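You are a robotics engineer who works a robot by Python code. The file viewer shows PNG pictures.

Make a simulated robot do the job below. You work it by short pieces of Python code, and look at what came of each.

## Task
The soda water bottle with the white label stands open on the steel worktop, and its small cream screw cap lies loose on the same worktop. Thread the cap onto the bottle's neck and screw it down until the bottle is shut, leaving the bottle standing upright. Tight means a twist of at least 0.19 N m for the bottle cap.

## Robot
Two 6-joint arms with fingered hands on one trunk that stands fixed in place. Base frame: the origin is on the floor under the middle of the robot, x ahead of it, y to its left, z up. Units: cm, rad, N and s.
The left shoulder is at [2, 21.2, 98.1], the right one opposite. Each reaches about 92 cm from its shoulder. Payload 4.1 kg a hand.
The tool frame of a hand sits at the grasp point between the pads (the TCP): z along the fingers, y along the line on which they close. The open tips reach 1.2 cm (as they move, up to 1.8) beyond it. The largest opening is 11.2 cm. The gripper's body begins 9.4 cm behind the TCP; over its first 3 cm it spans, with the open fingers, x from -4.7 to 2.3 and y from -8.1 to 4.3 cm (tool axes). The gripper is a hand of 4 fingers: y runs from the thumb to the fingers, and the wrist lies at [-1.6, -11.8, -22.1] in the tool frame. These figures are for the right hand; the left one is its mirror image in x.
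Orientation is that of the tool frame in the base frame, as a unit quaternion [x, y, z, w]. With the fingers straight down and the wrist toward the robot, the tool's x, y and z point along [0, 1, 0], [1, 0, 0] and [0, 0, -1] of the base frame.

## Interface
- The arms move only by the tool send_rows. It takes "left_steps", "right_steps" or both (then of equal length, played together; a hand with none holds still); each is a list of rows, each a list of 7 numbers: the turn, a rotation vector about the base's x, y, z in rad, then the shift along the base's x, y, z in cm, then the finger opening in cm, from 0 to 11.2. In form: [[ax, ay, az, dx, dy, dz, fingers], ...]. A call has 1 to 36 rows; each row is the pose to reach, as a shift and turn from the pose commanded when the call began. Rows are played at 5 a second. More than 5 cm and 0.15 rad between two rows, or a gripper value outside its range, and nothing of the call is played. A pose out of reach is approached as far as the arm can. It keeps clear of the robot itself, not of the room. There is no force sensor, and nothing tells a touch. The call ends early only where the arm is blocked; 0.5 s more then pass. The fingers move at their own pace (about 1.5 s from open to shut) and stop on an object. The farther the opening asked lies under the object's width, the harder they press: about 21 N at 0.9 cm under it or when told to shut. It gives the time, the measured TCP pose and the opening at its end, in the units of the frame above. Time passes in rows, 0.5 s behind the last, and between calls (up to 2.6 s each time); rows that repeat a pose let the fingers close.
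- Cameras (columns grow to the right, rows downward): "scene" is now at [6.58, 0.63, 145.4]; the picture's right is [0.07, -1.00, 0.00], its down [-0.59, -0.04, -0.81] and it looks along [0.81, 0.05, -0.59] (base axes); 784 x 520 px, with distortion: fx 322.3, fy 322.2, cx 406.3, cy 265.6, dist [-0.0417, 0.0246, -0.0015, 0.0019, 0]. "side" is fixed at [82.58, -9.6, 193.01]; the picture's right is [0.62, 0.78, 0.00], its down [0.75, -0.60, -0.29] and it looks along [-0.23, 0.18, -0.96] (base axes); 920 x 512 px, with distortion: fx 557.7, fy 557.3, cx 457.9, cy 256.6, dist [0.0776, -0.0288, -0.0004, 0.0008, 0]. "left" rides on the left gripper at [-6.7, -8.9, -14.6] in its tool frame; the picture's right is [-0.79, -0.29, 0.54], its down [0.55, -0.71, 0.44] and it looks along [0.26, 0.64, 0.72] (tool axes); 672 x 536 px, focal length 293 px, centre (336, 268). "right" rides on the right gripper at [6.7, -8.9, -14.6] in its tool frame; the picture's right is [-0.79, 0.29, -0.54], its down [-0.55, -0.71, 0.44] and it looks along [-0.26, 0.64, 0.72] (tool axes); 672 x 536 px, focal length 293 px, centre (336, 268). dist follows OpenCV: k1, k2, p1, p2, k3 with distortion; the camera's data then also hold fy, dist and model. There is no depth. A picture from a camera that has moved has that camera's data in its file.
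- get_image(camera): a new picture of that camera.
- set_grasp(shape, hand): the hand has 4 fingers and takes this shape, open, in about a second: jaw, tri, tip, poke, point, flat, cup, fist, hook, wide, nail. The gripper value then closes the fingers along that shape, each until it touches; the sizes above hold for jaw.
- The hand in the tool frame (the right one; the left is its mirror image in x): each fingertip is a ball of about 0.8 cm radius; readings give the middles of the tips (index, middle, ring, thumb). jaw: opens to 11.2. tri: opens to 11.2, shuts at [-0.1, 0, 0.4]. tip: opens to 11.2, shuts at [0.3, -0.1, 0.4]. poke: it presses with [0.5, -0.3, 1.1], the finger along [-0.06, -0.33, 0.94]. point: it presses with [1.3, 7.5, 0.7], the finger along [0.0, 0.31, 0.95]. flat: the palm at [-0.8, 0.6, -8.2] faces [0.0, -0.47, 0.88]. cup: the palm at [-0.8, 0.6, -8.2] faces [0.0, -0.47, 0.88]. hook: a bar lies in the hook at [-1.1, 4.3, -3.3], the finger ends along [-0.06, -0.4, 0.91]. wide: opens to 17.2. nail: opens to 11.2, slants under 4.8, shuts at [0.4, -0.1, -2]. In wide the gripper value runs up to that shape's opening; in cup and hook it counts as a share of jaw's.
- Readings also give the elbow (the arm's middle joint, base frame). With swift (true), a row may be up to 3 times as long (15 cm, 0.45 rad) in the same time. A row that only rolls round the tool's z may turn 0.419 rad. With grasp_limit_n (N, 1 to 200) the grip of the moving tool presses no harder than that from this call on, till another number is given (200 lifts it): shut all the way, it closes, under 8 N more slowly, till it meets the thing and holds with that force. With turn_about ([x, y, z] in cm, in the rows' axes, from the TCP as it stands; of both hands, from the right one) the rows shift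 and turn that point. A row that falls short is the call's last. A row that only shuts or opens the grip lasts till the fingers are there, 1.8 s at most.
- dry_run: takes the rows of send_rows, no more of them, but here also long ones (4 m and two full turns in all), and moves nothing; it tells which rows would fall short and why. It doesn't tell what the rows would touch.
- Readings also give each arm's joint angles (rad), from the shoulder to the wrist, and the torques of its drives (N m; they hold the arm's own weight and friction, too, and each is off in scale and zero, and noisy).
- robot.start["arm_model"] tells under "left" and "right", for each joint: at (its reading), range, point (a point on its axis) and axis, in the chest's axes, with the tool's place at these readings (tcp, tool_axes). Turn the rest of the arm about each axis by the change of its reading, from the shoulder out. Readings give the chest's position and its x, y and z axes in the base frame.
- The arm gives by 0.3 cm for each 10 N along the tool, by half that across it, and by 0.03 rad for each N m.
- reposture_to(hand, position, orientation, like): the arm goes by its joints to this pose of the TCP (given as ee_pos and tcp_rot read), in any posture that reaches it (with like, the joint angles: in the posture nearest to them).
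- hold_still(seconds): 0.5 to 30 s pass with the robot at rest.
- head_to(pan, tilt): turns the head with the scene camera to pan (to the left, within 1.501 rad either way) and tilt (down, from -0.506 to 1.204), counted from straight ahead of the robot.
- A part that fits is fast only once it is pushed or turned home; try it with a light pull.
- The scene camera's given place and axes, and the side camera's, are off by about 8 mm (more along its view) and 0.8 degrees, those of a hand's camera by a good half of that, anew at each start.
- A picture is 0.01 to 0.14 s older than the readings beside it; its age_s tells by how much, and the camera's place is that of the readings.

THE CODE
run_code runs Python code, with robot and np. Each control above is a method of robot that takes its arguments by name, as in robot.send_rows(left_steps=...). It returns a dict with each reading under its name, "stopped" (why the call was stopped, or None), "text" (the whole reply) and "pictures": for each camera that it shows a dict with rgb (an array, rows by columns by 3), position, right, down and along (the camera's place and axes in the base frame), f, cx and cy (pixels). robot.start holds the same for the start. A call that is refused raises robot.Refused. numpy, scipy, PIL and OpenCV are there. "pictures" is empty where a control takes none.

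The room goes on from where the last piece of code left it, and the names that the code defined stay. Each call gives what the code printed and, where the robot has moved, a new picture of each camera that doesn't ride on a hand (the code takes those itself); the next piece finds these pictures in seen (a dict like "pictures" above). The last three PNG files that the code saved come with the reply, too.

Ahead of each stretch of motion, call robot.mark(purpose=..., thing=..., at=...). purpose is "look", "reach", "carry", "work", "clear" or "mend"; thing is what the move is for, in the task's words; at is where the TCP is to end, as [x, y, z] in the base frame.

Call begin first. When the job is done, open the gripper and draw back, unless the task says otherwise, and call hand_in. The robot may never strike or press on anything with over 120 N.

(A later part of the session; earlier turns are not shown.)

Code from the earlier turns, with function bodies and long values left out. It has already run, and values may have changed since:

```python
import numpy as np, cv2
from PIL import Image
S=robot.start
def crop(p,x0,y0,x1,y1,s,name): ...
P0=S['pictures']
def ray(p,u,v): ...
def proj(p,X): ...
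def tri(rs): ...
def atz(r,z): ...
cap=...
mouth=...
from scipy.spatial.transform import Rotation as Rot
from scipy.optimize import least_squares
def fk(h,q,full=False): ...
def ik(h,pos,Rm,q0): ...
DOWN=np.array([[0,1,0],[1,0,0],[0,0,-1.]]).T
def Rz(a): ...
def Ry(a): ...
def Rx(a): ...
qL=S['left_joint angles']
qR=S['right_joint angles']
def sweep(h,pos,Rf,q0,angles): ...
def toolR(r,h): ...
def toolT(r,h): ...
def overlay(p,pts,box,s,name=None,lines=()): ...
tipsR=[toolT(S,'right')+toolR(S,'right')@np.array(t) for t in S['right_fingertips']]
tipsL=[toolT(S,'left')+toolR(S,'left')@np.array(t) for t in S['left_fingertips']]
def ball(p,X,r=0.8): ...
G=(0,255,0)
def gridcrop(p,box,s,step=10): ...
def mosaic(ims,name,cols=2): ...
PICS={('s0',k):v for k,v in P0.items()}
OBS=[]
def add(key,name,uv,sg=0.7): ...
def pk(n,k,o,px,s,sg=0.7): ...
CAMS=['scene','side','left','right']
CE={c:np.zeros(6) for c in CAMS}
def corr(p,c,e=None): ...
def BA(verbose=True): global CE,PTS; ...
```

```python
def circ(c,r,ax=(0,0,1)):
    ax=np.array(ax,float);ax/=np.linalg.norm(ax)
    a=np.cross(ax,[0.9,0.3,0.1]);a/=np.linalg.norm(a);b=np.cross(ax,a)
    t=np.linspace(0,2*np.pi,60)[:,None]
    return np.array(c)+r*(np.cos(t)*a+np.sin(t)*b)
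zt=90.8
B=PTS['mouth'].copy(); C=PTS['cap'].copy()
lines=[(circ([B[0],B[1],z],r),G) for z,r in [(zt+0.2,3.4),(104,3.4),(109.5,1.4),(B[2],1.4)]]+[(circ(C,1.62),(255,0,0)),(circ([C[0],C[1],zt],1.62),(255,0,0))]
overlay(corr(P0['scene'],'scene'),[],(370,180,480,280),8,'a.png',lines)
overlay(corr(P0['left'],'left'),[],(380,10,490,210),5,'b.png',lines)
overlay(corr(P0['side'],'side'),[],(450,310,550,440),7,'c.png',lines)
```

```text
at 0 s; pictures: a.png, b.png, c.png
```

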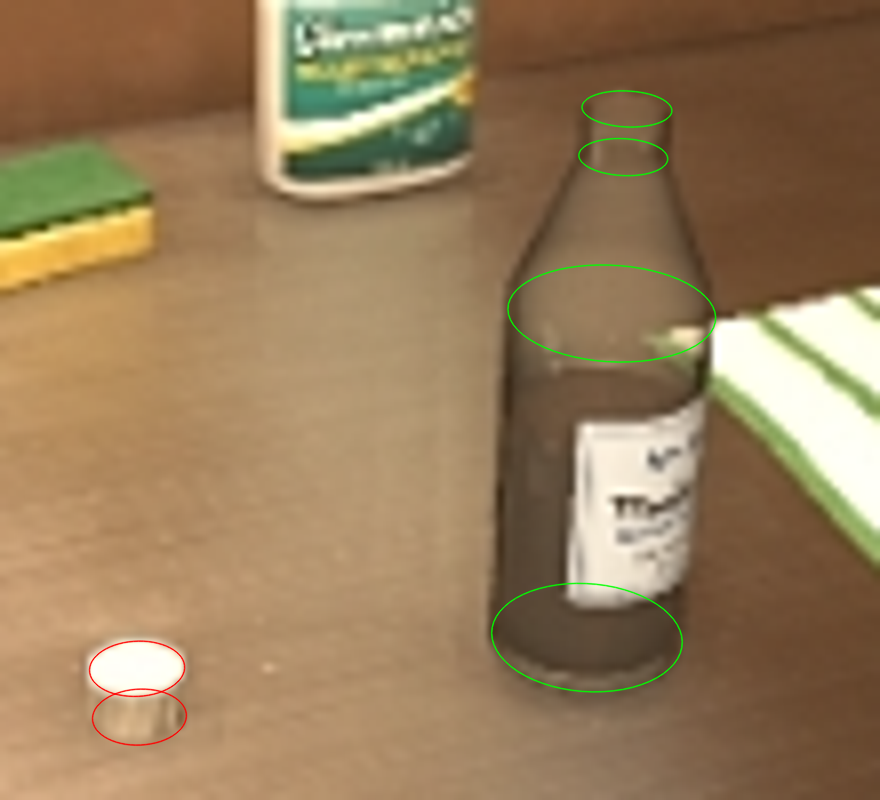

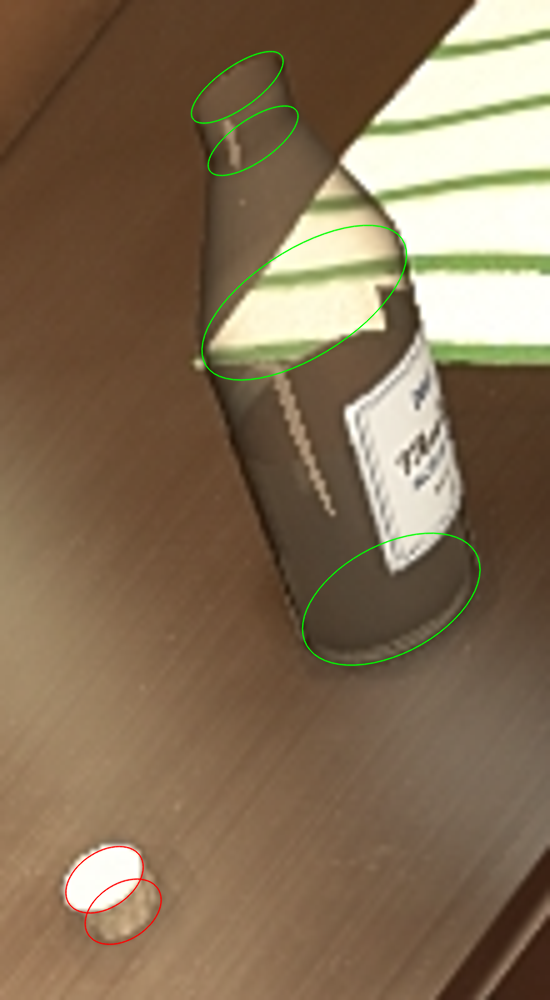

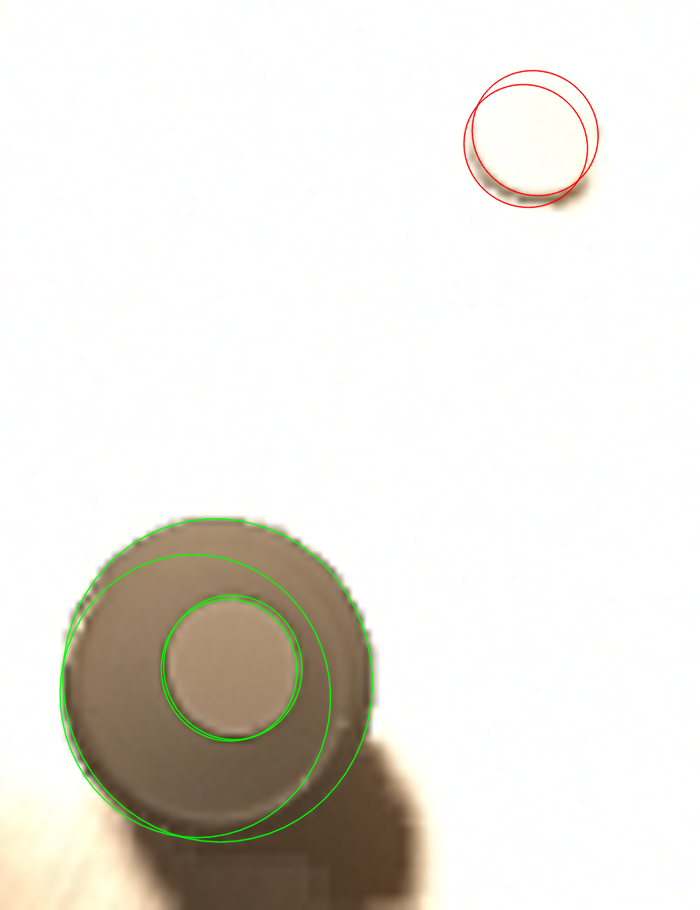

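```python
zt=90.9
def SIDE(psi,pitch=0):
    R=np.array([[0,0,1],[0,-1,0],[1,0,0.]]).T
    return Rz(psi)@Ry(pitch)@R
seedR=np.array([-0.2,0.9,0,1.2,-2.0,0.7,1.0])
def gpose(bxy,z,psi,depth=1.5):
    R=SIDE(psi); return np.array([bxy[0],bxy[1],z])+depth*R[:,2],R
for psi in (40,50,60,70,80):
    p,R=gpose(B,100.3,psi)
    q,e=ik('right',p,R,seedR); T,Rt,pts,ax=fk('right',q,True)
    q2,e2=ik('right',p-10*R[:,2],R,q)
    print(psi,q,round(e,2),'pre',q2,round(e2,2),'elbow',pts[3],'wrist',pts[5])
print()
for st in [(45,5,94),(45,5,92),(44,8,92),(48,5,94),(42,8,94)]:
  for psi in (70,85,100):
    p,R=gpose(st,st[2],psi)
    q,e=ik('right',p,R,[-0.4,0.3,0,2.2,-2.0,1.2,1.0]); T,Rt,pts,ax=fk('right',q,True)
    print(st,psi,q,round(e,2),'elbow',pts[3],pts[4],'wrist',pts[5])
```

```text
40 [-0.3   1.13  0.    1.08  0.41 -0.67  0.9 ] 0.0 pre [-0.23  0.9   0.    1.61  0.23 -0.94  1.09] 0.0 elbow [ 35.71 -15.92 113.22] wrist [59.53 -9.27 98.66]
50 [-0.24  1.11  0.    1.15  0.04 -0.61  1.2 ] 0.0 pre [-0.13  0.9   0.    1.59 -0.11 -0.85  1.3 ] 0.0 elbow [ 36.   -18.07 113.18] wrist [ 60.61 -13.27  98.66]
60 [-0.17  1.12  0.    1.16 -0.38 -0.61  1.53] 0.0 pre [-0.03  0.93  0.    1.51 -0.5  -0.79  1.56] 0.0 elbow [ 36.58 -20.28 112.15] wrist [ 62.38 -17.03  98.66]
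70 [-0.08  1.16  0.    1.09 -0.83 -0.64  1.9 ] 0.0 pre [ 0.07  1.01  0.    1.32 -0.93 -0.78  1.91] 0.0 elbow [ 37.45 -22.41 109.81] wrist [ 64.77 -20.41  98.66]
80 [ 0.    1.27  0.    0.84 -1.3  -0.73  2.33] 0.0 pre [ 0.15  1.18  0.    0.94 -1.41 -0.86  2.36] 0.0 elbow [ 38.64 -23.87 104.98] wrist [ 67.71 -23.33  98.66]

(45, 5, 94) 70 [-0.57  0.96  0.    2.56  0.02 -1.76  1.28] 0.0 elbow [ 29.48 -11.2  121.22] [ 29.53  -7.85 112.12] wrist [ 26.83 -10.35  92.36]
(45, 5, 94) 85 [-0.34  0.87  0.    2.55 -0.45 -1.56  1.21] 0.0 elbow [ 31.05 -18.89 121.37] [ 32.02 -15.27 112.44] wrist [ 31.43 -14.53  92.36]
(45, 5, 94) 100 [-0.16  0.83  0.    2.44 -0.88 -1.34  1.3 ] 0.0 elbow [ 31.57 -24.34 120.63] [ 33.99 -20.75 111.95] wrist [ 36.94 -17.38  92.36]
(45, 5, 92) 70 [-0.54  1.03  0.    2.55 -0.   -1.82  1.27] 0.0 elbow [ 30.88 -10.45 119.08] [ 30.47  -7.37 109.9 ] wrist [ 26.83 -10.35  90.36]
(45, 5, 92) 85 [-0.32  0.93  0.    2.54 -0.47 -1.61  1.18] 0.0 elbow [ 32.49 -18.53 119.43] [ 33.   -15.06 110.39] wrist [ 31.43 -14.53  90.36]
(45, 5, 92) 100 [-0.14  0.89  0.    2.43 -0.89 -1.37  1.27] 0.0 elbow [ 32.85 -24.2  118.88] [ 34.87 -20.68 110.08] wrist [ 36.94 -17.38  90.36]
(44, 8, 92) 70 [-0.66  1.06  0.    2.51  0.11 -1.81  1.32] 0.0 elbow [ 29.2   -6.71 119.07] [ 28.85  -3.65 109.88] wrist [25.83 -7.35 90.36]
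(44, 8, 92) 85 [-0.43  0.97  0.    2.52 -0.37 -1.64  1.2 ] 0.0 elbow [ 31.86 -14.6  119.45] [ 32.12 -11.17 110.38] wrist [ 30.43 -11.53  90.36]
(44, 8, 92) 100 [-0.24  0.92  0.    2.43 -0.79 -1.41  1.25] 0.0 elbow [ 32.87 -20.84 119.04] [ 34.51 -17.19 110.21] wrist [ 35.94 -14.38  90.36]
(48, 5, 94) 70 [-0.51  0.94  0.    2.48 -0.04 -1.65  1.26] 0.0 elbow [ 30.08 -13.13 121.26] [ 31.04  -9.32 112.4 ] wrist [ 29.83 -10.35  92.36]
(48, 5, 94) 85 [-0.31  0.87  0.    2.45 -0.49 -1.47  1.25] 0.0 elbow [ 31.35 -19.86 121.08] [ 33.25 -16.05 112.37] wrist [ 34.43 -14.53  92.36]
(48, 5, 94) 100 [-0.15  0.85  0.    2.33 -0.92 -1.29  1.37] 0.0 elbow [ 32.03 -24.6  119.98] [ 35.26 -21.03 111.56] wrist [ 39.94 -17.38  92.36]
(42, 8, 94) 70 [-0.73  1.02  0.    2.57  0.18 -1.82  1.35] 0.08 elbow [ 27.11  -5.86 120.97] [ 26.67  -2.91 111.75] wrist [23.86 -7.27 92.33]
(42, 8, 94) 85 [-0.48  0.93  0.    2.57 -0.33 -1.65  1.22] 0.77 elbow [ 30.39 -14.18 121.22] [ 30.69 -10.72 112.17] wrist [ 29.26 -11.28  92.13]
(42, 8, 94) 100 [-0.28  0.86  0.    2.51 -0.75 -1.42  1.24] 0.0 elbow [ 31.34 -20.61 121.11] [ 32.8  -16.93 112.26] wrist [ 33.94 -14.38  92.36]
at 0 s; pictures: none, as the robot has not moved
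```

```python
from scipy.spatial.transform import Slerp
CMD={h:[toolT(S,h),DOWN.copy(),11.2] for h in('left','right')}
LAST=S
def rows_of(h,poses):
    p0,R0,_=CMD[h]
    return [list(map(float,np.r_[Rot.from_matrix(R@R0.T).as_rotvec(),p-p0,o])) for p,R,o in poses]
def chk(h,poses):
    pp=[CMD[h]]+list(poses)
    return max(np.linalg.norm(a[0]-b[0]) for a,b in zip(pp,pp[1:])),max(Rot.from_matrix(a[1]@b[1].T).magnitude() for a,b in zip(pp,pp[1:]))
def send(left=None,right=None,dry=False,**kw):
    global LAST
    a={}
    if left is not None: a['left_steps']=rows_of('left',left)
    if right is not None: a['right_steps']=rows_of('right',right)
    if dry:
        r=robot.dry_run(**a,**kw); print(r['text']); return r
    r=robot.send_rows(**a,**kw); LAST=r
    for h,ps in(('left',left),('right',right)):
        if ps is not None: CMD[h]=[np.array(ps[-1][0],float),np.array(ps[-1][1]),ps[-1][2]]
    rep(r); return r
def rep(r):
    print('t',r['time_s'],'stopped',r['stopped'])
    for h in('left','right'):
        print(h,toolT(r,h),'err',toolT(r,h)-CMD[h][0],'rot err deg',np.degrees(Rot.from_matrix(toolR(r,h)@CMD[h][1].T).as_rotvec()),'open',r[h+'_opening'])
        print('   q',r[h+'_joint angles'],'tau',r[h+'_joint torques']); print('   tips',r[h+'_fingertips'])
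def ease(n,a=0.3):
    t=np.linspace(0,1,2001); v=np.minimum(1,np.minimum(t,1-t)/a); v=0.5-0.5*np.cos(np.pi*v); s=np.cumsum(v); s/=s[-1]
    return np.interp(np.arange(1,n+1)/n,t,s)
def line(a,b,n,acc=0.3,via=None):
    sl=Slerp([0,1],Rot.from_matrix([a[1],b[1]])); out=[]
    for s in ease(n,acc):
        s=min(1,s)
        p=a[0]+(b[0]-a[0])*s if via is None else (1-s)**2*a[0]+2*s*(1-s)*np.array(via)+s*s*b[0]
        out.append([p,sl(s).as_matrix(),a[2]+(b[2]-a[2])*s])
    return out
def follow(h,poses,q):
    for p,R,o in poses:
        q,e=ik(h,p,R,q); print('  ',p,q,round(e,2))
    return q
PSI=52
gp,gR=gpose(B,100.3,PSI)
preR=[gp-10.5*gR[:,2]+[0,0,0.7],gR,11.2]
qpre,e=ik('right',preR[0],gR,[-0.13,0.9,0,1.59,-0.11,-0.85,1.3])
N=20
Rp=[]
p0m,R0m=fk('right',qR)
for s in ease(N,0.25):
    q=np.array(qR)+(qpre-np.array(qR))*s
    T,Rt=fk('right',q); Rt=Rot.from_matrix(Rt).as_matrix()
    Rp.append([T+(1-s)*(CMD['right'][0]-p0m),Rt,11.2]); print(T,Rt[:,2],q)
Rp[-1]=preR
print(chk('right',Rp))
```

```text
[ 28.33 -15.27 129.38] [ 0.  0. -1.] [-1.17 -0.11  0.    1.55 -0.73  1.69  0.96]
[ 29.05 -14.34 129.18] [ 0.    0.02 -1.  ] [-1.16 -0.1   0.    1.55 -0.72  1.65  0.96]
[ 30.76 -12.18 128.68] [ 0.01  0.06 -1.  ] [-1.12 -0.06  0.    1.55 -0.7   1.57  0.98]
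[ 33.52  -8.95 127.77] [ 0.02  0.12 -0.99] [-1.07 -0.01  0.    1.55 -0.67  1.43  1.  ]
[ 36.97  -5.31 126.47] [ 0.03  0.21 -0.98] [-1.    0.05  0.    1.56 -0.64  1.27  1.02]
[ 40.62  -1.98 124.97] [ 0.03  0.3  -0.95] [-0.93  0.12  0.    1.56 -0.6   1.1   1.05]
[ 44.35   0.84 123.34] [ 0.04  0.4  -0.92] [-0.85  0.19  0.    1.56 -0.57  0.94  1.07]
[ 48.14   3.09 121.61] [ 0.05  0.49 -0.87] [-0.78  0.25  0.    1.57 -0.53  0.77  1.1 ]
[ 51.97   4.69 119.81] [ 0.06  0.58 -0.81] [-0.71  0.32  0.    1.57 -0.49  0.6   1.13]
[ 55.82   5.6  117.96] [ 0.09  0.67 -0.74] [-0.64  0.38  0.    1.57 -0.46  0.43  1.15]
[ 59.63   5.75 116.04] [ 0.13  0.75 -0.65] [-0.57  0.45  0.    1.58 -0.42  0.26  1.18]
[ 63.35   5.11 114.05] [ 0.18  0.81 -0.56] [-0.5   0.52  0.    1.58 -0.39  0.1   1.2 ]
[ 66.88   3.65 111.97] [ 0.24  0.85 -0.46] [-0.43  0.58  0.    1.58 -0.35 -0.07  1.23]
[ 70.13   1.39 109.77] [ 0.32  0.88 -0.36] [-0.36  0.65  0.    1.59 -0.31 -0.24  1.26]
[ 72.96  -1.66 107.44] [ 0.4   0.88 -0.25] [-0.29  0.72  0.    1.59 -0.28 -0.41  1.28]
[ 75.19  -5.28 105.05] [ 0.48  0.86 -0.15] [-0.22  0.78  0.    1.59 -0.24 -0.57  1.31]
[ 76.55  -8.67 103.  ] [ 0.55  0.83 -0.07] [-0.16  0.83  0.    1.6  -0.21 -0.7   1.33]
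[ 77.17 -10.99 101.66] [ 0.6   0.8  -0.02] [-0.13  0.86  0.    1.6  -0.2  -0.79  1.34]
[ 77.37 -12.   101.09] [ 0.61  0.79 -0.  ] [-0.11  0.88  0.    1.6  -0.19 -0.82  1.35]
[ 77.4  -12.15 101.  ] [0.62 0.79 0.  ] [-0.11  0.88  0.    1.6  -0.19 -0.83  1.35]
(np.float64(5.174667172808906), 0.13859737491860916)
at 0 s; pictures: none, as the robot has not moved
```

```python
def wristpath(h,q0,q1,pts,ss):
    out=[];q=np.array(q0,float)
    for p,s in zip(pts,ss):
        q[4:]=np.array(q0)[4:]+(np.array(q1)[4:]-np.array(q0)[4:])*s
        def f(x):
            q[[0,1,3]]=x; return fk(h,q)[0]-p
        x=least_squares(f,q[[0,1,3]].copy()).x; q[[0,1,3]]=x
        out.append((Rot.from_matrix(fk(h,q)[1]).as_matrix(),q.copy()))
    return out
N=22
via=preR[0]-16*gR[:,2]+[-3,0,7]
base=line(CMD['right'],preR,N,0.3,via)
wp=wristpath('right',qR,qpre,[b[0] for b in base],ease(N,0.25))
Rp=[[b[0],w[0],11.2] for b,w in zip(base,wp)]; Rp[-1]=preR
handpts=np.array([[1.2,7.2,1.2],[-3.4,7.2,1],[0,-7.2,1],[-5.2,8,-4],[-5.2,4,-12],[-6,-11.8,-22],[6.7,-8.9,-14.6]])
for (p,R,o),w in zip(Rp,wp):
    H=p+handpts@R.T
    print(p,R[:,2],w[1],'zmin %.1f'%H[:,2].min(),'bottle %.1f'%(np.linalg.norm(H[:,:2]-B[:2],axis=1).min()-3.4))
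print(chk('right',Rp))
preL=[np.array([75.6,10.5,97.6]),Rz(3)@Ry(-5)@DOWN,6.0]
Lp=line(CMD['left'],preL,N,0.35,via=[66,13,111])
print(chk('left',Lp)); follow('left',Lp[::3]+[Lp[-1]],qL)
send(Lp,Rp,dry=True);
```

```text
[ 28.44 -15.29 129.47] [-0.  0. -1.] [-1.17 -0.11  0.    1.54 -0.73  1.69  0.96] zmin 128.3 bottle 44.8
[ 29.03 -15.45 129.11] [-0.    0.02 -1.  ] [-1.14 -0.11  0.    1.55 -0.72  1.66  0.96] zmin 127.9 bottle 44.2
[ 30.5  -15.82 128.24] [-0.    0.06 -1.  ] [-1.08 -0.12  0.    1.58 -0.71  1.6   0.97] zmin 127.0 bottle 42.8
[ 33.   -16.42 126.76] [-0.    0.12 -0.99] [-0.97 -0.12  0.    1.62 -0.68  1.49  0.99] zmin 125.3 bottle 40.6
[ 36.4  -17.17 124.74] [ 0.01  0.19 -0.98] [-0.83 -0.11  0.    1.65 -0.65  1.35  1.01] zmin 122.9 bottle 37.6
[ 40.36 -17.93 122.4 ] [ 0.02  0.26 -0.96] [-0.68 -0.07  0.    1.68 -0.62  1.2   1.03] zmin 120.2 bottle 34.2
[ 44.42 -18.56 120.  ] [ 0.05  0.34 -0.94] [-0.56 -0.02  0.    1.7  -0.59  1.04  1.06] zmin 117.5 bottle 30.9
[ 48.29 -19.01 117.72] [ 0.09  0.41 -0.91] [-0.45  0.03  0.    1.71 -0.56  0.89  1.08] zmin 114.9 bottle 27.8
[ 51.97 -19.27 115.57] [ 0.13  0.48 -0.87] [-0.36  0.09  0.    1.72 -0.52  0.74  1.1 ] zmin 112.5 bottle 24.9
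[ 55.44 -19.35 113.53] [ 0.18  0.55 -0.82] [-0.29  0.15  0.    1.73 -0.49  0.58  1.13] zmin 110.2 bottle 22.3
[ 58.73 -19.24 111.62] [ 0.24  0.61 -0.76] [-0.23  0.22  0.    1.73 -0.46  0.43  1.15] zmin 108.1 bottle 19.9
[ 61.81 -18.94 109.83] [ 0.29  0.66 -0.69] [-0.18  0.29  0.    1.74 -0.43  0.28  1.18] zmin 106.1 bottle 17.7
[ 64.7  -18.46 108.16] [ 0.35  0.71 -0.62] [-0.15  0.36  0.    1.74 -0.39  0.13  1.2 ] zmin 104.4 bottle 15.7
[ 67.39 -17.79 106.62] [ 0.4   0.74 -0.53] [-0.12  0.43  0.    1.73 -0.36 -0.03  1.22] zmin 102.7 bottle 13.8
[ 69.89 -16.93 105.19] [ 0.45  0.77 -0.44] [-0.1   0.51  0.    1.72 -0.33 -0.18  1.25] zmin 101.3 bottle 12.2
[ 72.18 -15.89 103.9 ] [ 0.5   0.79 -0.35] [-0.09  0.6   0.    1.7  -0.29 -0.33  1.27] zmin 100.0 bottle 10.6
[ 74.13 -14.76 102.8 ] [ 0.54  0.8  -0.25] [-0.09  0.68  0.    1.68 -0.26 -0.48  1.29] zmin 98.4 bottle 9.4
[ 75.62 -13.7  101.97] [ 0.58  0.8  -0.15] [-0.1   0.76  0.    1.65 -0.23 -0.62  1.32] zmin 97.2 bottle 8.4
[ 76.61 -12.88 101.43] [ 0.6   0.8  -0.07] [-0.1   0.82  0.    1.63 -0.21 -0.73  1.33] zmin 96.4 bottle 7.7
[ 77.16 -12.39 101.13] [ 0.61  0.79 -0.02] [-0.11  0.86  0.    1.61 -0.19 -0.8   1.34] zmin 95.7 bottle 7.4
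[ 77.37 -12.18 101.02] [ 0.62  0.79 -0.  ] [-0.11  0.88  0.    1.6  -0.19 -0.82  1.35] zmin 95.1 bottle 7.2
[ 77.4  -12.15 101.  ] [0.62 0.79 0.  ] [-0.11  0.88  0.    1.6  -0.19 -0.83  1.35] zmin 95.0 bottle 7.2
(np.float64(4.748948918310403), 0.11061691621746779)
(np.float64(3.391638590988567), 0.007116137011704507)
   [ 41.19  21.39 120.26] [-0.62 -0.06  0.    1.72 -0.67  1.16  0.67] 0.0
   [ 43.81  20.51 119.26] [-0.58  0.    0.    1.7  -0.68  1.11  0.68] 0.0
   [ 51.38  17.98 115.98] [-0.51  0.19  0.    1.61 -0.71  0.97  0.7 ] 0.0
   [ 59.71  15.26 111.53] [-0.44  0.42  0.    1.46 -0.76  0.87  0.73] 0.0
   [ 66.72  13.06 106.71] [-0.4   0.63  0.    1.28 -0.79  0.8   0.74] 0.0
   [ 72.27  11.41 101.65] [-0.36  0.83  0.    1.1  -0.81  0.76  0.75] 0.0
   [75.13 10.62 98.25] [-0.34  0.94  0.    0.99 -0.82  0.74  0.75] 0.0
   [75.6 10.5 97.6] [-0.33  0.96  0.    0.97 -0.82  0.73  0.75] 0.0
   [75.6 10.5 97.6] [-0.33  0.96  0.    0.97 -0.82  0.73  0.75] 0.0
every row is in reach
left fingertips at the last pose, as now bent (base frame): [[82.0, 9.7, 97.8], [81.9, 12.0, 97.8], [81.8, 14.3, 98.2], [69.2, 10.2, 96.9]]
right fingertips at the last pose, as now bent (base frame): [[82.5, -15.8, 102.2], [82.6, -15.8, 99.9], [82.3, -16.2, 97.6], [72.4, -8.1, 101.0]]
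at 0 s; pictures: scene, side
```

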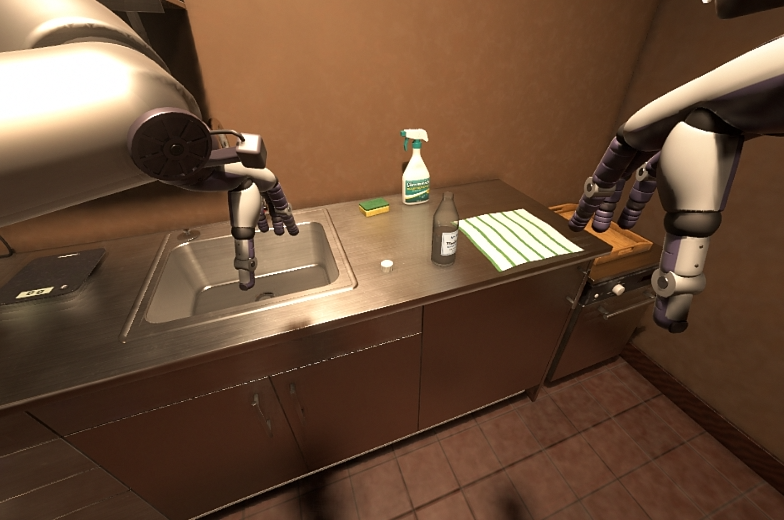

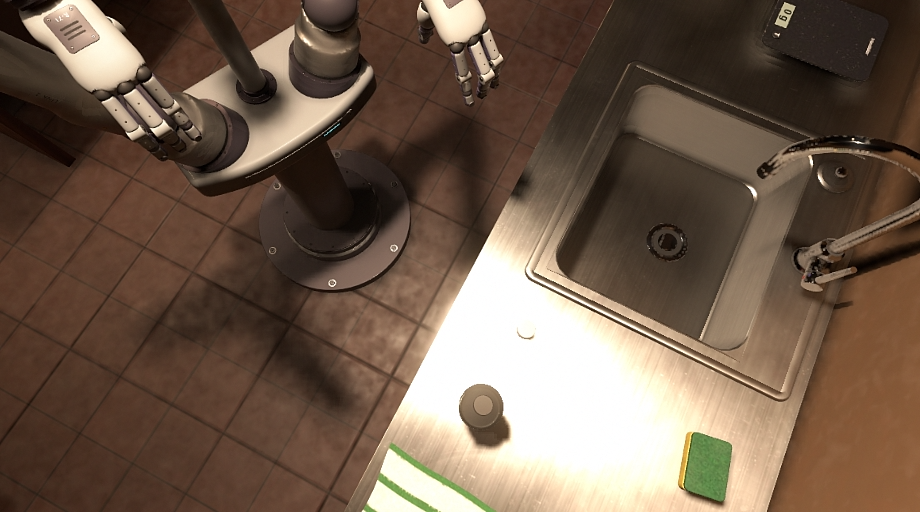

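```python
gL=[np.array([77.4,10.4,92.4]),Rz(3)@DOWN,3]
ST=np.array([46,6,104.]); PS2=95
hp,hR=gpose(ST,ST[2]-10.83,PS2)
Lc=Lp[1::2]+[gL,[np.array([70,12,99.]),Rz(3)@DOWN,3],[np.array([52,12,112.]),Rz(40)@DOWN,3],[np.array([47,8,108.]),Rz(85)@DOWN,3],[ST+[0,0,3],Rz(95)@DOWN,3]]+[[ST,Rz(a)@DOWN,3] for a in (100,70,40,10,-20,-50,-80,-110,-140,-150)]
Rc=Rp[1::2]+[[gp,gR,6],[gp+[-5,0,3],gR,6],[np.array([52,-3,101.]),SIDE(80),6],[hp,hR,6]]
Rc+= [[hp,hR,6]]*(len(Lc)-len(Rc))
print(len(Lc))
send(Lc,Rc,dry=True);
q=ik('left',ST,DOWN,qL)[0]
for a in (0,30,60,90,100,110): q,e=ik('left',ST,Rz(a)@DOWN,q); print(a,q,round(e,2))
q=ik('left',ST,DOWN,qL)[0]
for a in (-20,-40,-60,-90,-120,-140,-150): q,e=ik('left',ST,Rz(a)@DOWN,q); print(a,q,round(e,2))
```

```text
26
every row is in reach
left fingertips at the last pose, as now bent (base frame): [[39.9, 3.9, 103.6], [41.0, 1.9, 103.6], [42.1, -0.1, 104.0], [51.5, 9.2, 103.8]]
right fingertips at the last pose, as now bent (base frame): [[52.0, 8.4, 94.4], [52.1, 8.4, 92.1], [52.1, 8.0, 89.8], [39.4, 7.1, 93.2]]
0 [-0.68  0.25  0.    2.1  -1.07  0.74  1.37] 0.0
30 [-0.78  0.37  0.    1.98 -1.02  1.11  1.84] 0.0
60 [-0.81  0.54  0.    1.74 -0.84  1.46  2.17] 0.0
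90 [-0.78  0.71  0.    1.43 -0.66  1.78  2.48] 0.0
100 [-0.76  0.76  0.    1.31 -0.59  1.88  2.59] 0.0
110 [-0.74  0.81  0.    1.19 -0.52  1.98  2.71] 0.0
-20 [-0.61  0.21  0.    2.08 -0.86  0.54  0.84] 0.0
-40 [-0.56  0.24  0.    1.93 -0.33  0.54  0.02] 0.0
-60 [-0.48  0.3   0.    1.71  0.08  0.75 -0.67] 0.0
-90 [-0.4   0.46  0.    1.41  0.3   1.17 -1.27] 0.0
-120 [-0.4   0.64  0.    1.1   0.32  1.61 -1.66] 0.0
-140 [-0.42  0.77  0.    0.89  0.29  1.88 -1.9 ] 0.0
-150 [-0.45  0.83  0.    0.79  0.26  2.   -2.02] 0.0
at 0 s; pictures: scene, side
```

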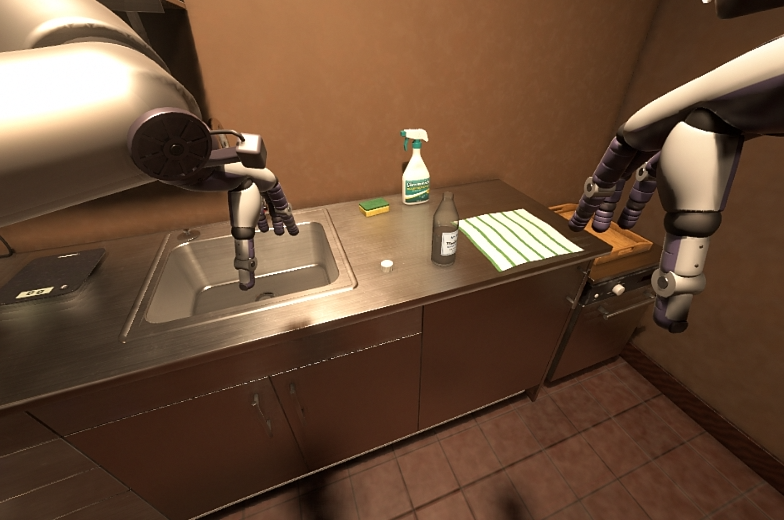

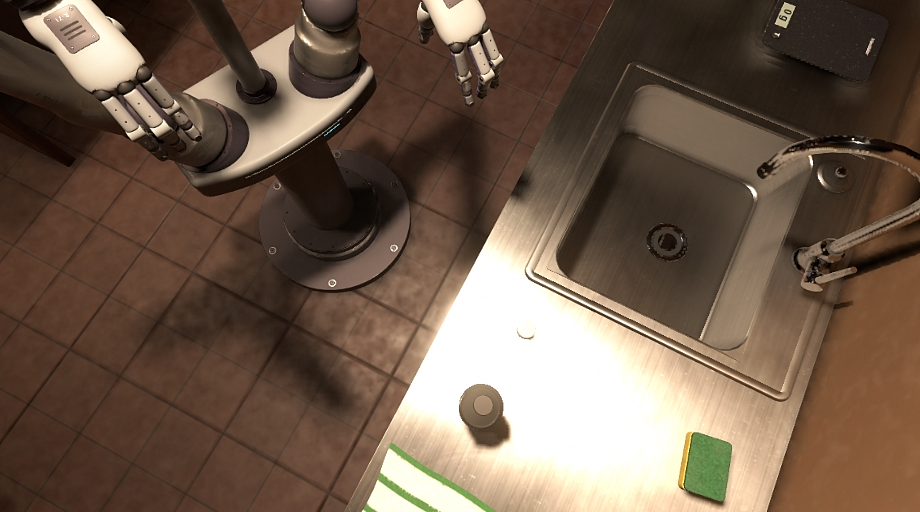

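```python
robot.mark(purpose='reach',thing='screw cap (left hand) and soda water bottle (right hand)',at=[77.4,10.4,92.4])
r=robot.set_grasp(shape='tri',hand='left'); print(r['left_fingertips'],r['left_opening'])
preL[2]=5.0
Lp=line(CMD['left'],preL,N,0.35,via=[66,13,111])
r=send(Lp,Rp)
def snap(tag,cams=('left','right','scene','side')):
    for c in cams: PICS[(tag,c)]=robot.get_image(camera=c)['pictures'][c]
    RD[tag]=LAST
RD={'s0':S}
snap('s1')
Image.fromarray(PICS[('s1','left')]['rgb']).save('a.png');Image.fromarray(PICS[('s1','right')]['rgb']).save('b.png')
```

```text
[[-1.21, 6.34, 0.37], [1.09, 6.42, 0.32], [2.8, -1.8, -3.7], [0.01, -6.45, 0.17]] 11.17
t 6.3 stopped None
left [75.63 10.5  97.5 ] err [ 0.03  0.   -0.1 ] rot err deg [ 0.05 -0.02 -0.32] open 5.1
   q [-0.332, 0.963, 0.0, 0.972, -0.826, 0.726, 0.745] tau [-7.89, -20.43, 0.28, -7.24, -1.27, -0.82, 0.13]
   tips [[-0.91, 3.38, 0.41], [1.07, 3.4, 0.42], [2.68, -2.18, -4.53], [-0.03, -3.46, 0.25]]
right [ 77.29 -12.31 100.96] err [-0.11 -0.16 -0.04] rot err deg [-0.25  0.15 -0.21] open 11.18
   q [-0.106, 0.88, 0.0, 1.6, -0.185, -0.827, 1.342] tau [-7.4, -20.61, 0.07, -6.05, -0.92, -1.43, -0.08]
   tips [[1.29, 6.34, 0.44], [-1.02, 6.43, 0.44], [-3.41, 6.41, 0.04], [-0.01, -6.43, 0.23]]
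at 6 s; pictures: scene, side, a.png, b.png
```

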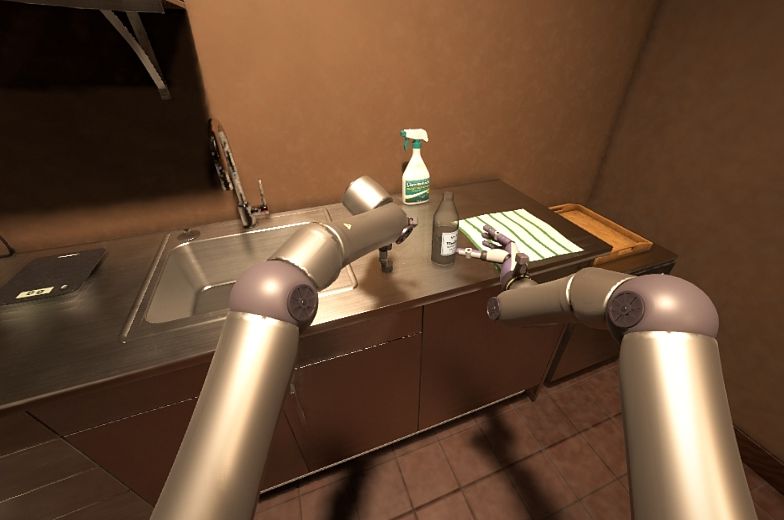

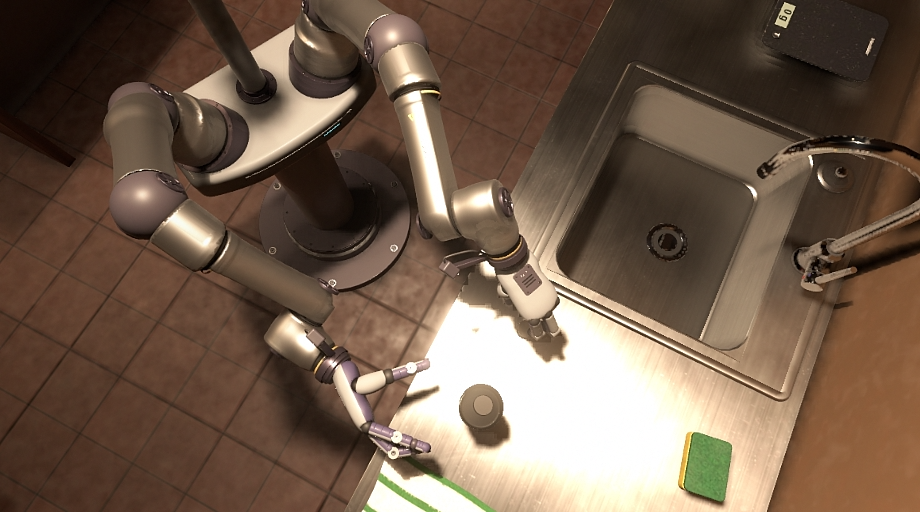

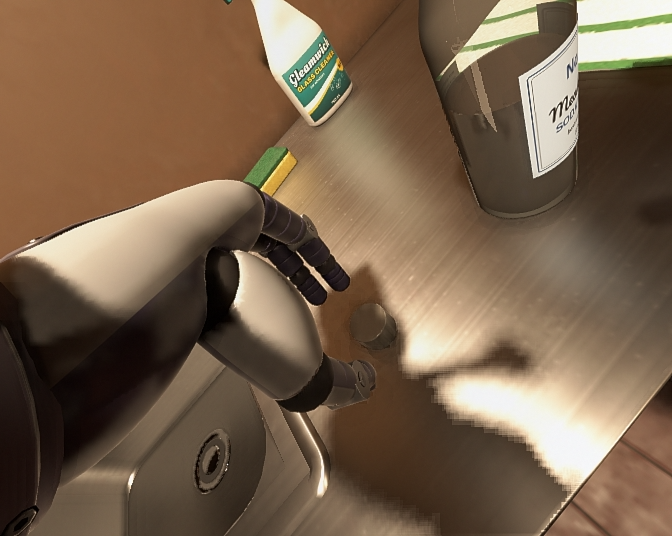

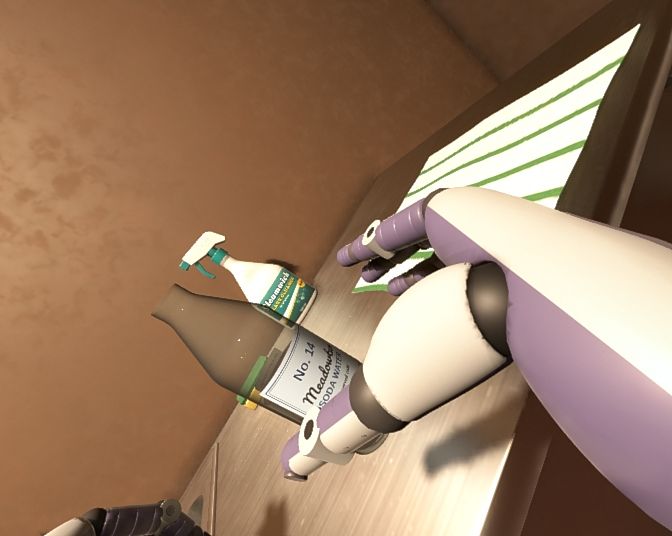

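```python
def cp(tag,c): return corr(PICS[(tag,c)],c)
def tips(r,h): return [toolT(r,h)+toolR(r,h)@np.array(t) for t in r[h+'_fingertips']]
def gam(p,g=0.6):
    q=dict(p); q['rgb']=(255*(p['rgb']/255.)**g).astype(np.uint8); return q
RED=(255,0,0)
lines=[(circ([B[0],B[1],z],r),G) for z,r in [(zt+0.2,3.4),(104,3.4),(109.5,1.35),(B[2],1.35)]]+[(circ(C,1.6),RED),(circ([C[0],C[1],zt],1.6),RED)]
p=cp('s1','left');overlay(gam(p),[],(290,250,420,420),6,'a.png',lines+[(ball(p,t),G) for t in tips(LAST,'left')])
p=cp('s1','right');overlay(p,[],(130,220,430,500),3,'b.png',lines+[(ball(p,t),G) for t in tips(LAST,'right')])
p=cp('s1','side');overlay(p,[],(320,300,580,470),4,'c.png',lines+[(ball(p,t),G) for t in tips(LAST,'right')+tips(LAST,'left')[:2]])
```

```text
at 6 s; pictures: a.png, b.png, c.png
```

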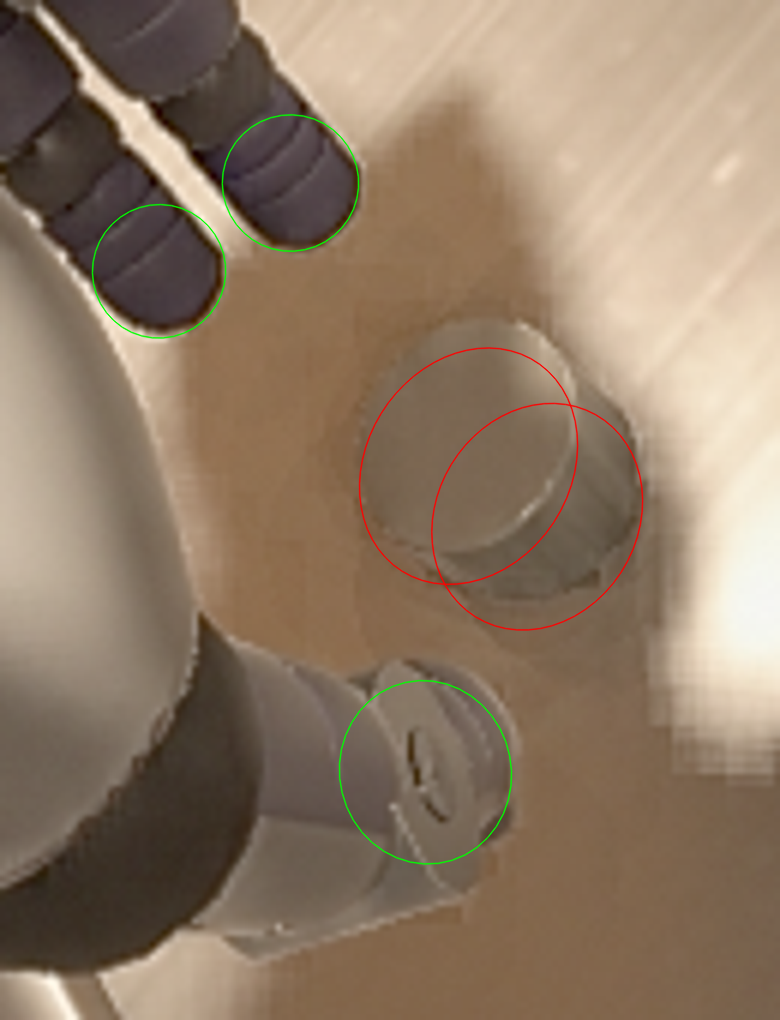

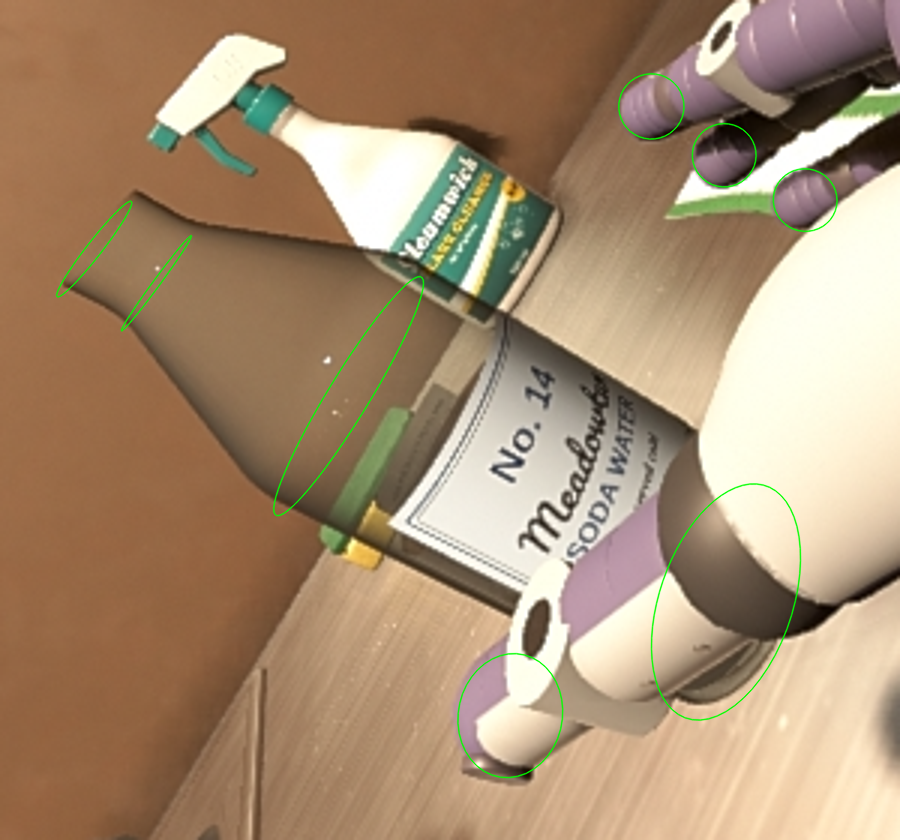

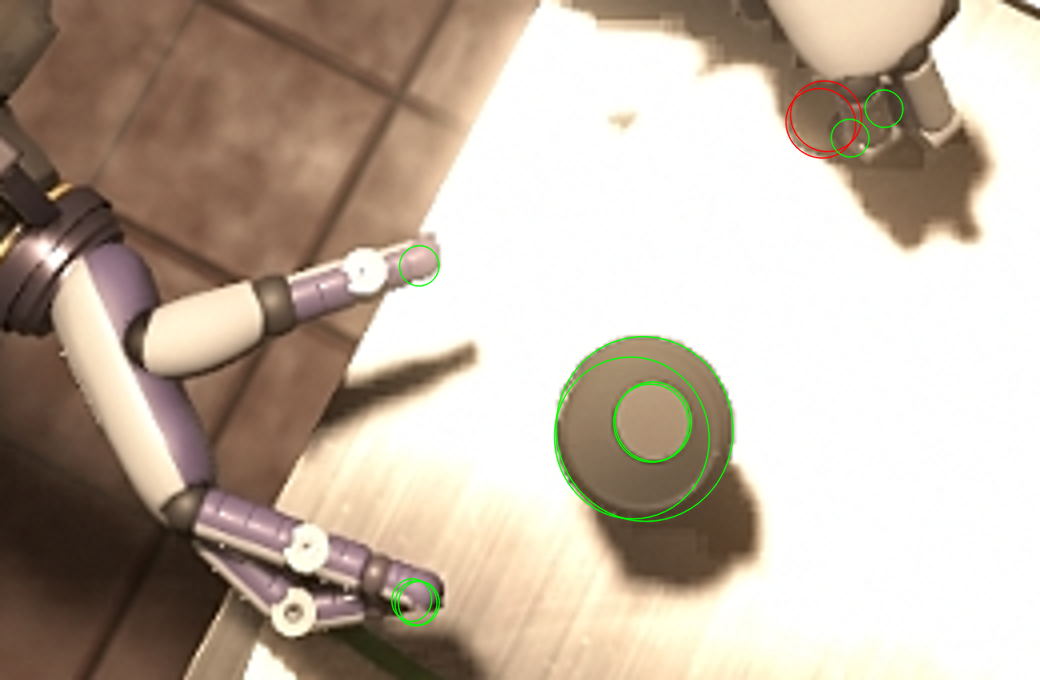

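```python
def pk2(tag,n,k,o,px,s,sg=1.0): add((tag,k),n,(o[0]+px[0]/s,o[1]+px[1]/s),sg)
tl=tips(LAST,'left');tr=tips(LAST,'right')
pk2('s1','cap','left',(290,250),(467,435),6,0.9)
pk2('s1',tl[0],'left',(290,250),(295,184),6,1.0);pk2('s1',tl[1],'left',(290,250),(158,268),6,1.0)
pk2('s1','mouth','right',(130,220),(100,238),3,0.9)
for t,px in zip(tr[:3],[(650,108),(724,154),(803,199)]): pk2('s1',t,'right',(130,220),px,3,1.2)
pk2('s1',tr[3],'side',(320,300),(420,262),4,1);pk2('s1',tr[0],'side',(320,300),(419,594),4,1)
pk2('s1','sp','right',(130,220),(362,473),3,1.5)
add(('s1','right'),'c3',(429,155),1.2)
add(('s0','scene'),'c4',(445+416/3,170+240/3),0.7); add(('s1','right'),'c4',(640,24),1.2)
add(('s0','right'),'c5',(300+69/3,130+63/3),1); add(('s1','right'),'c5',(130+668/3,220+216/3),1); add(('s0','left'),'c5',(380+196/5,10+363/5),1)
BA()
B=PTS['mouth'].copy(); C=PTS['cap'].copy(); zt=C[2]-1.9
lines=[(circ([B[0],B[1],z],r),G) for z,r in [(zt+0.2,3.4),(104,3.4),(B[2]-1.6,1.35),(B[2],1.35)]]+[(circ(C,1.6),RED),(circ([C[0],C[1],zt],1.6),RED)]
p=cp('s1','left');overlay(gam(p),[],(290,0,620,420),3,'a.png',lines+[(ball(p,t),G) for t in tips(LAST,'left')])
p=cp('s1','right');overlay(p,[],(130,220,430,500),3,'b.png',lines+[(ball(p,t),G) for t in tips(LAST,'right')])
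```

```text
('s0', 'right') [ 21.92 -15.28 129.29] [ 3.98 -6.31]
rms 0.596258981255305
scene [-0.16  1.37  0.8 ] [0.17 0.27 0.29]
side [-0.23  0.01 -0.57] [-0.18  0.17 -0.38]
left [-0.36  0.08 -0.32] [ 0.05  0.49 -0.03]
right [-0.24 -0.45  0.27] [0.26 0.25 0.59]
c1 [ 78.2  -20.53  90.85] [0.16 0.11 0.2 ]
c2 [ 81.3  -25.27  90.98] [0.17 0.12 0.2 ]
c3 [117.2  -35.93  91.71] [1.57 0.54 0.65]
c4 [ 89.94 -47.48  91.53] [0.72 0.64 0.46]
c5 [106.22  -8.84  91.04] [0.58 0.14 0.29]
cap [77.75 10.31 92.9 ] [0.12 0.08 0.16]
k1 [71.31 21.07 91.88] [0.16 0.14 0.25]
k2 [69.99 18.12 91.13] [0.23 0.17 0.33]
mouth [ 83.12  -5.25 111.23] [0.12 0.08 0.09]
sp [113.33  18.84  93.96] [0.25 0.16 0.24]
at 6 s; pictures: a.png, b.png
```

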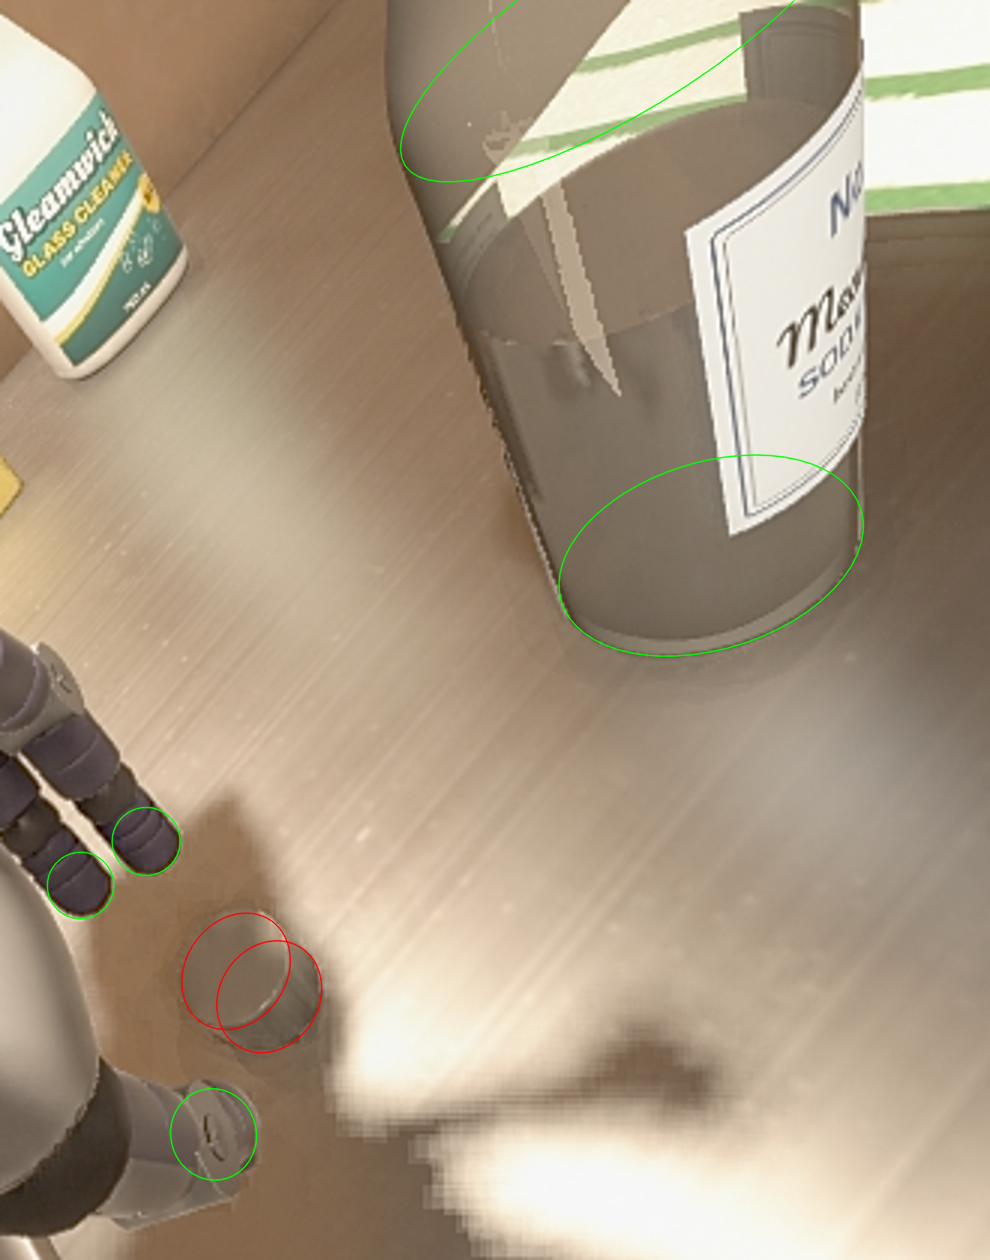

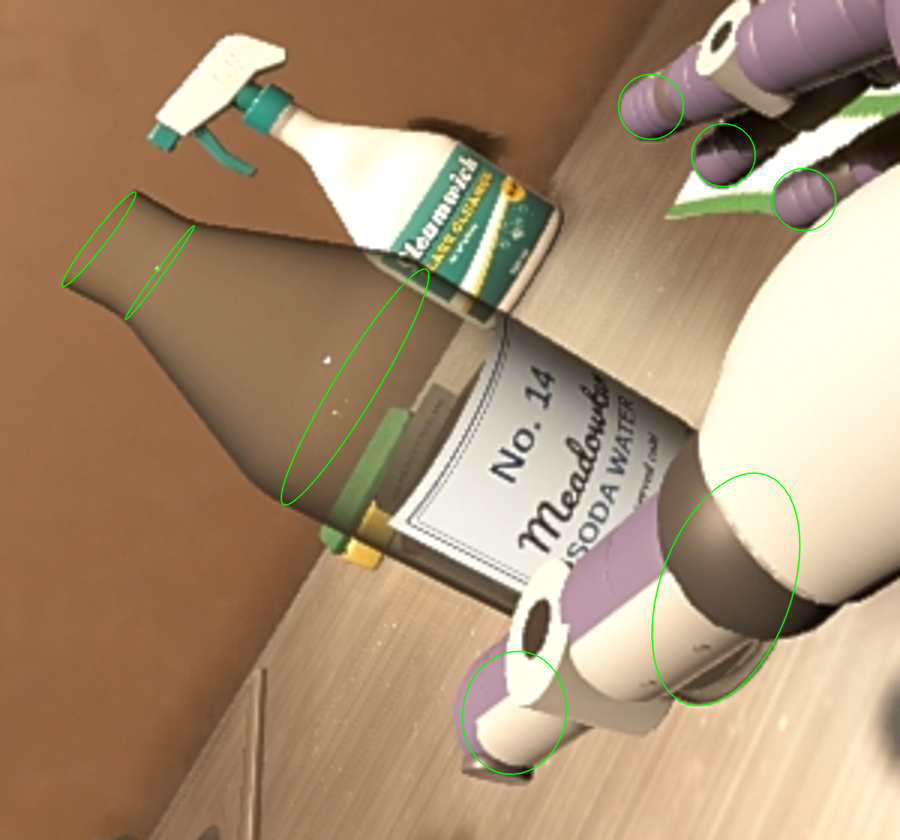

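```python
gL=[np.array([C[0]-0.07,C[1]-0.04,92.5]),Rz(3)@DOWN,5.0]
gp,gR=gpose(B,100.4,PSI,1.5)
n=9
Lp=line(CMD['left'],gL,n,0.4,via=[77.5,10.3,96.3])
Rp=line(CMD['right'],[gp+[0.05,0.1,0],gR,10.0],n,0.4)
follow('left',Lp,LAST['left_joint angles'])
d=robot.dry_run(left_steps=rows_of('left',Lp),right_steps=rows_of('right',Rp)); print(d['text'][:300])
if 'every row is in reach' in d['text']:
    send(Lp,Rp); snap('s2')
    lines=[(circ([B[0],B[1],z],r),G) for z,r in [(zt+0.2,3.4),(104,3.4),(B[2]-1.6,1.35),(B[2],1.35)]]+[(circ(C,1.6),RED),(circ([C[0],C[1],zt],1.6),RED)]
    p=cp('s2','left');overlay(gam(p),[],(270,240,420,420),5,'a.png',lines+[(ball(p,t),G) for t in tips(LAST,'left')])
    p=cp('s2','right');overlay(p,[],(60,100,500,520),2,'b.png',lines+[(ball(p,t),G) for t in tips(LAST,'right')])
    p=cp('s2','side');overlay(p,[],(380,290,580,470),5,'c.png',lines+[(ball(p,t),G) for t in tips(LAST,'right')+tips(LAST,'left')[:2]])
```

```text
[75.64 10.5  97.57] [-0.33  0.97  0.    0.96 -0.82  0.73  0.74] 0.0
   [75.9  10.47 97.37] [-0.33  0.99  0.    0.92 -0.8   0.75  0.71] 0.0
   [76.37 10.42 96.89] [-0.33  1.03  0.    0.83 -0.75  0.79  0.66] 0.0
   [76.86 10.37 96.12] [-0.33  1.08  0.    0.73 -0.71  0.84  0.6 ] 0.0
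   [77.25 10.32 95.18] [-0.32  1.14  0.    0.62 -0.66  0.89  0.54] 0.0
   [77.51 10.29 94.08] [-0.32  1.2   0.    0.5  -0.63  0.95  0.49] 0.0
   [77.64 10.28 93.1 ] [-0.31  1.27  0.    0.36 -0.59  1.01  0.44] 0.02
   [77.67 10.27 92.59] [-0.31  1.28  0.    0.36 -0.59  1.01  0.44] 0.05
   [77.68 10.27 92.5 ] [-0.31  1.28  0.    0.36 -0.59  1.01  0.44] 0.05
every row is in reach
left fingertips at the last pose, as now bent (base frame): [[81.0, 9.6, 92.1], [80.9, 11.6, 92.1], [75.3, 12.9, 97.0], [74.3, 10.1, 92.2]]
right fingertips at the last pose, as now bent (base frame): [[89.2, -7.6, 101.6], [89.3, -7.7, 99.3], [89.0, -8.0, 97.0], [79.1, 0.1, 100
t 8.7 stopped None
left [77.5  10.32 92.58] err [-0.18  0.05  0.08] rot err deg [-0.24 -0.25  0.08] open 5.11
   q [-0.307, 1.23, 0.0, 0.485, -0.618, 0.944, 0.49] tau [-8.59, -22.68, 0.49, -7.0, -1.2, -0.87, 0.12]
   tips [[-0.91, 3.38, 0.41], [1.07, 3.4, 0.42], [2.68, -2.18, -4.53], [-0.03, -3.46, 0.25]]
right [ 84.03  -4.   100.41] err [-0.07 -0.03  0.01] rot err deg [-0.21  0.26 -0.25] open 9.95
   q [-0.222, 1.11, 0.0, 1.152, -0.035, -0.602, 1.257] tau [-7.87, -23.79, 0.16, -6.72, -1.03, -1.33, -0.08]
   tips [[1.13, 5.79, 0.39], [-1.12, 5.8, 0.4], [-3.43, 5.91, 0.01], [0.11, -5.86, 0.34]]
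at 9 s; pictures: scene, side, a.png, b.png, c.png
```

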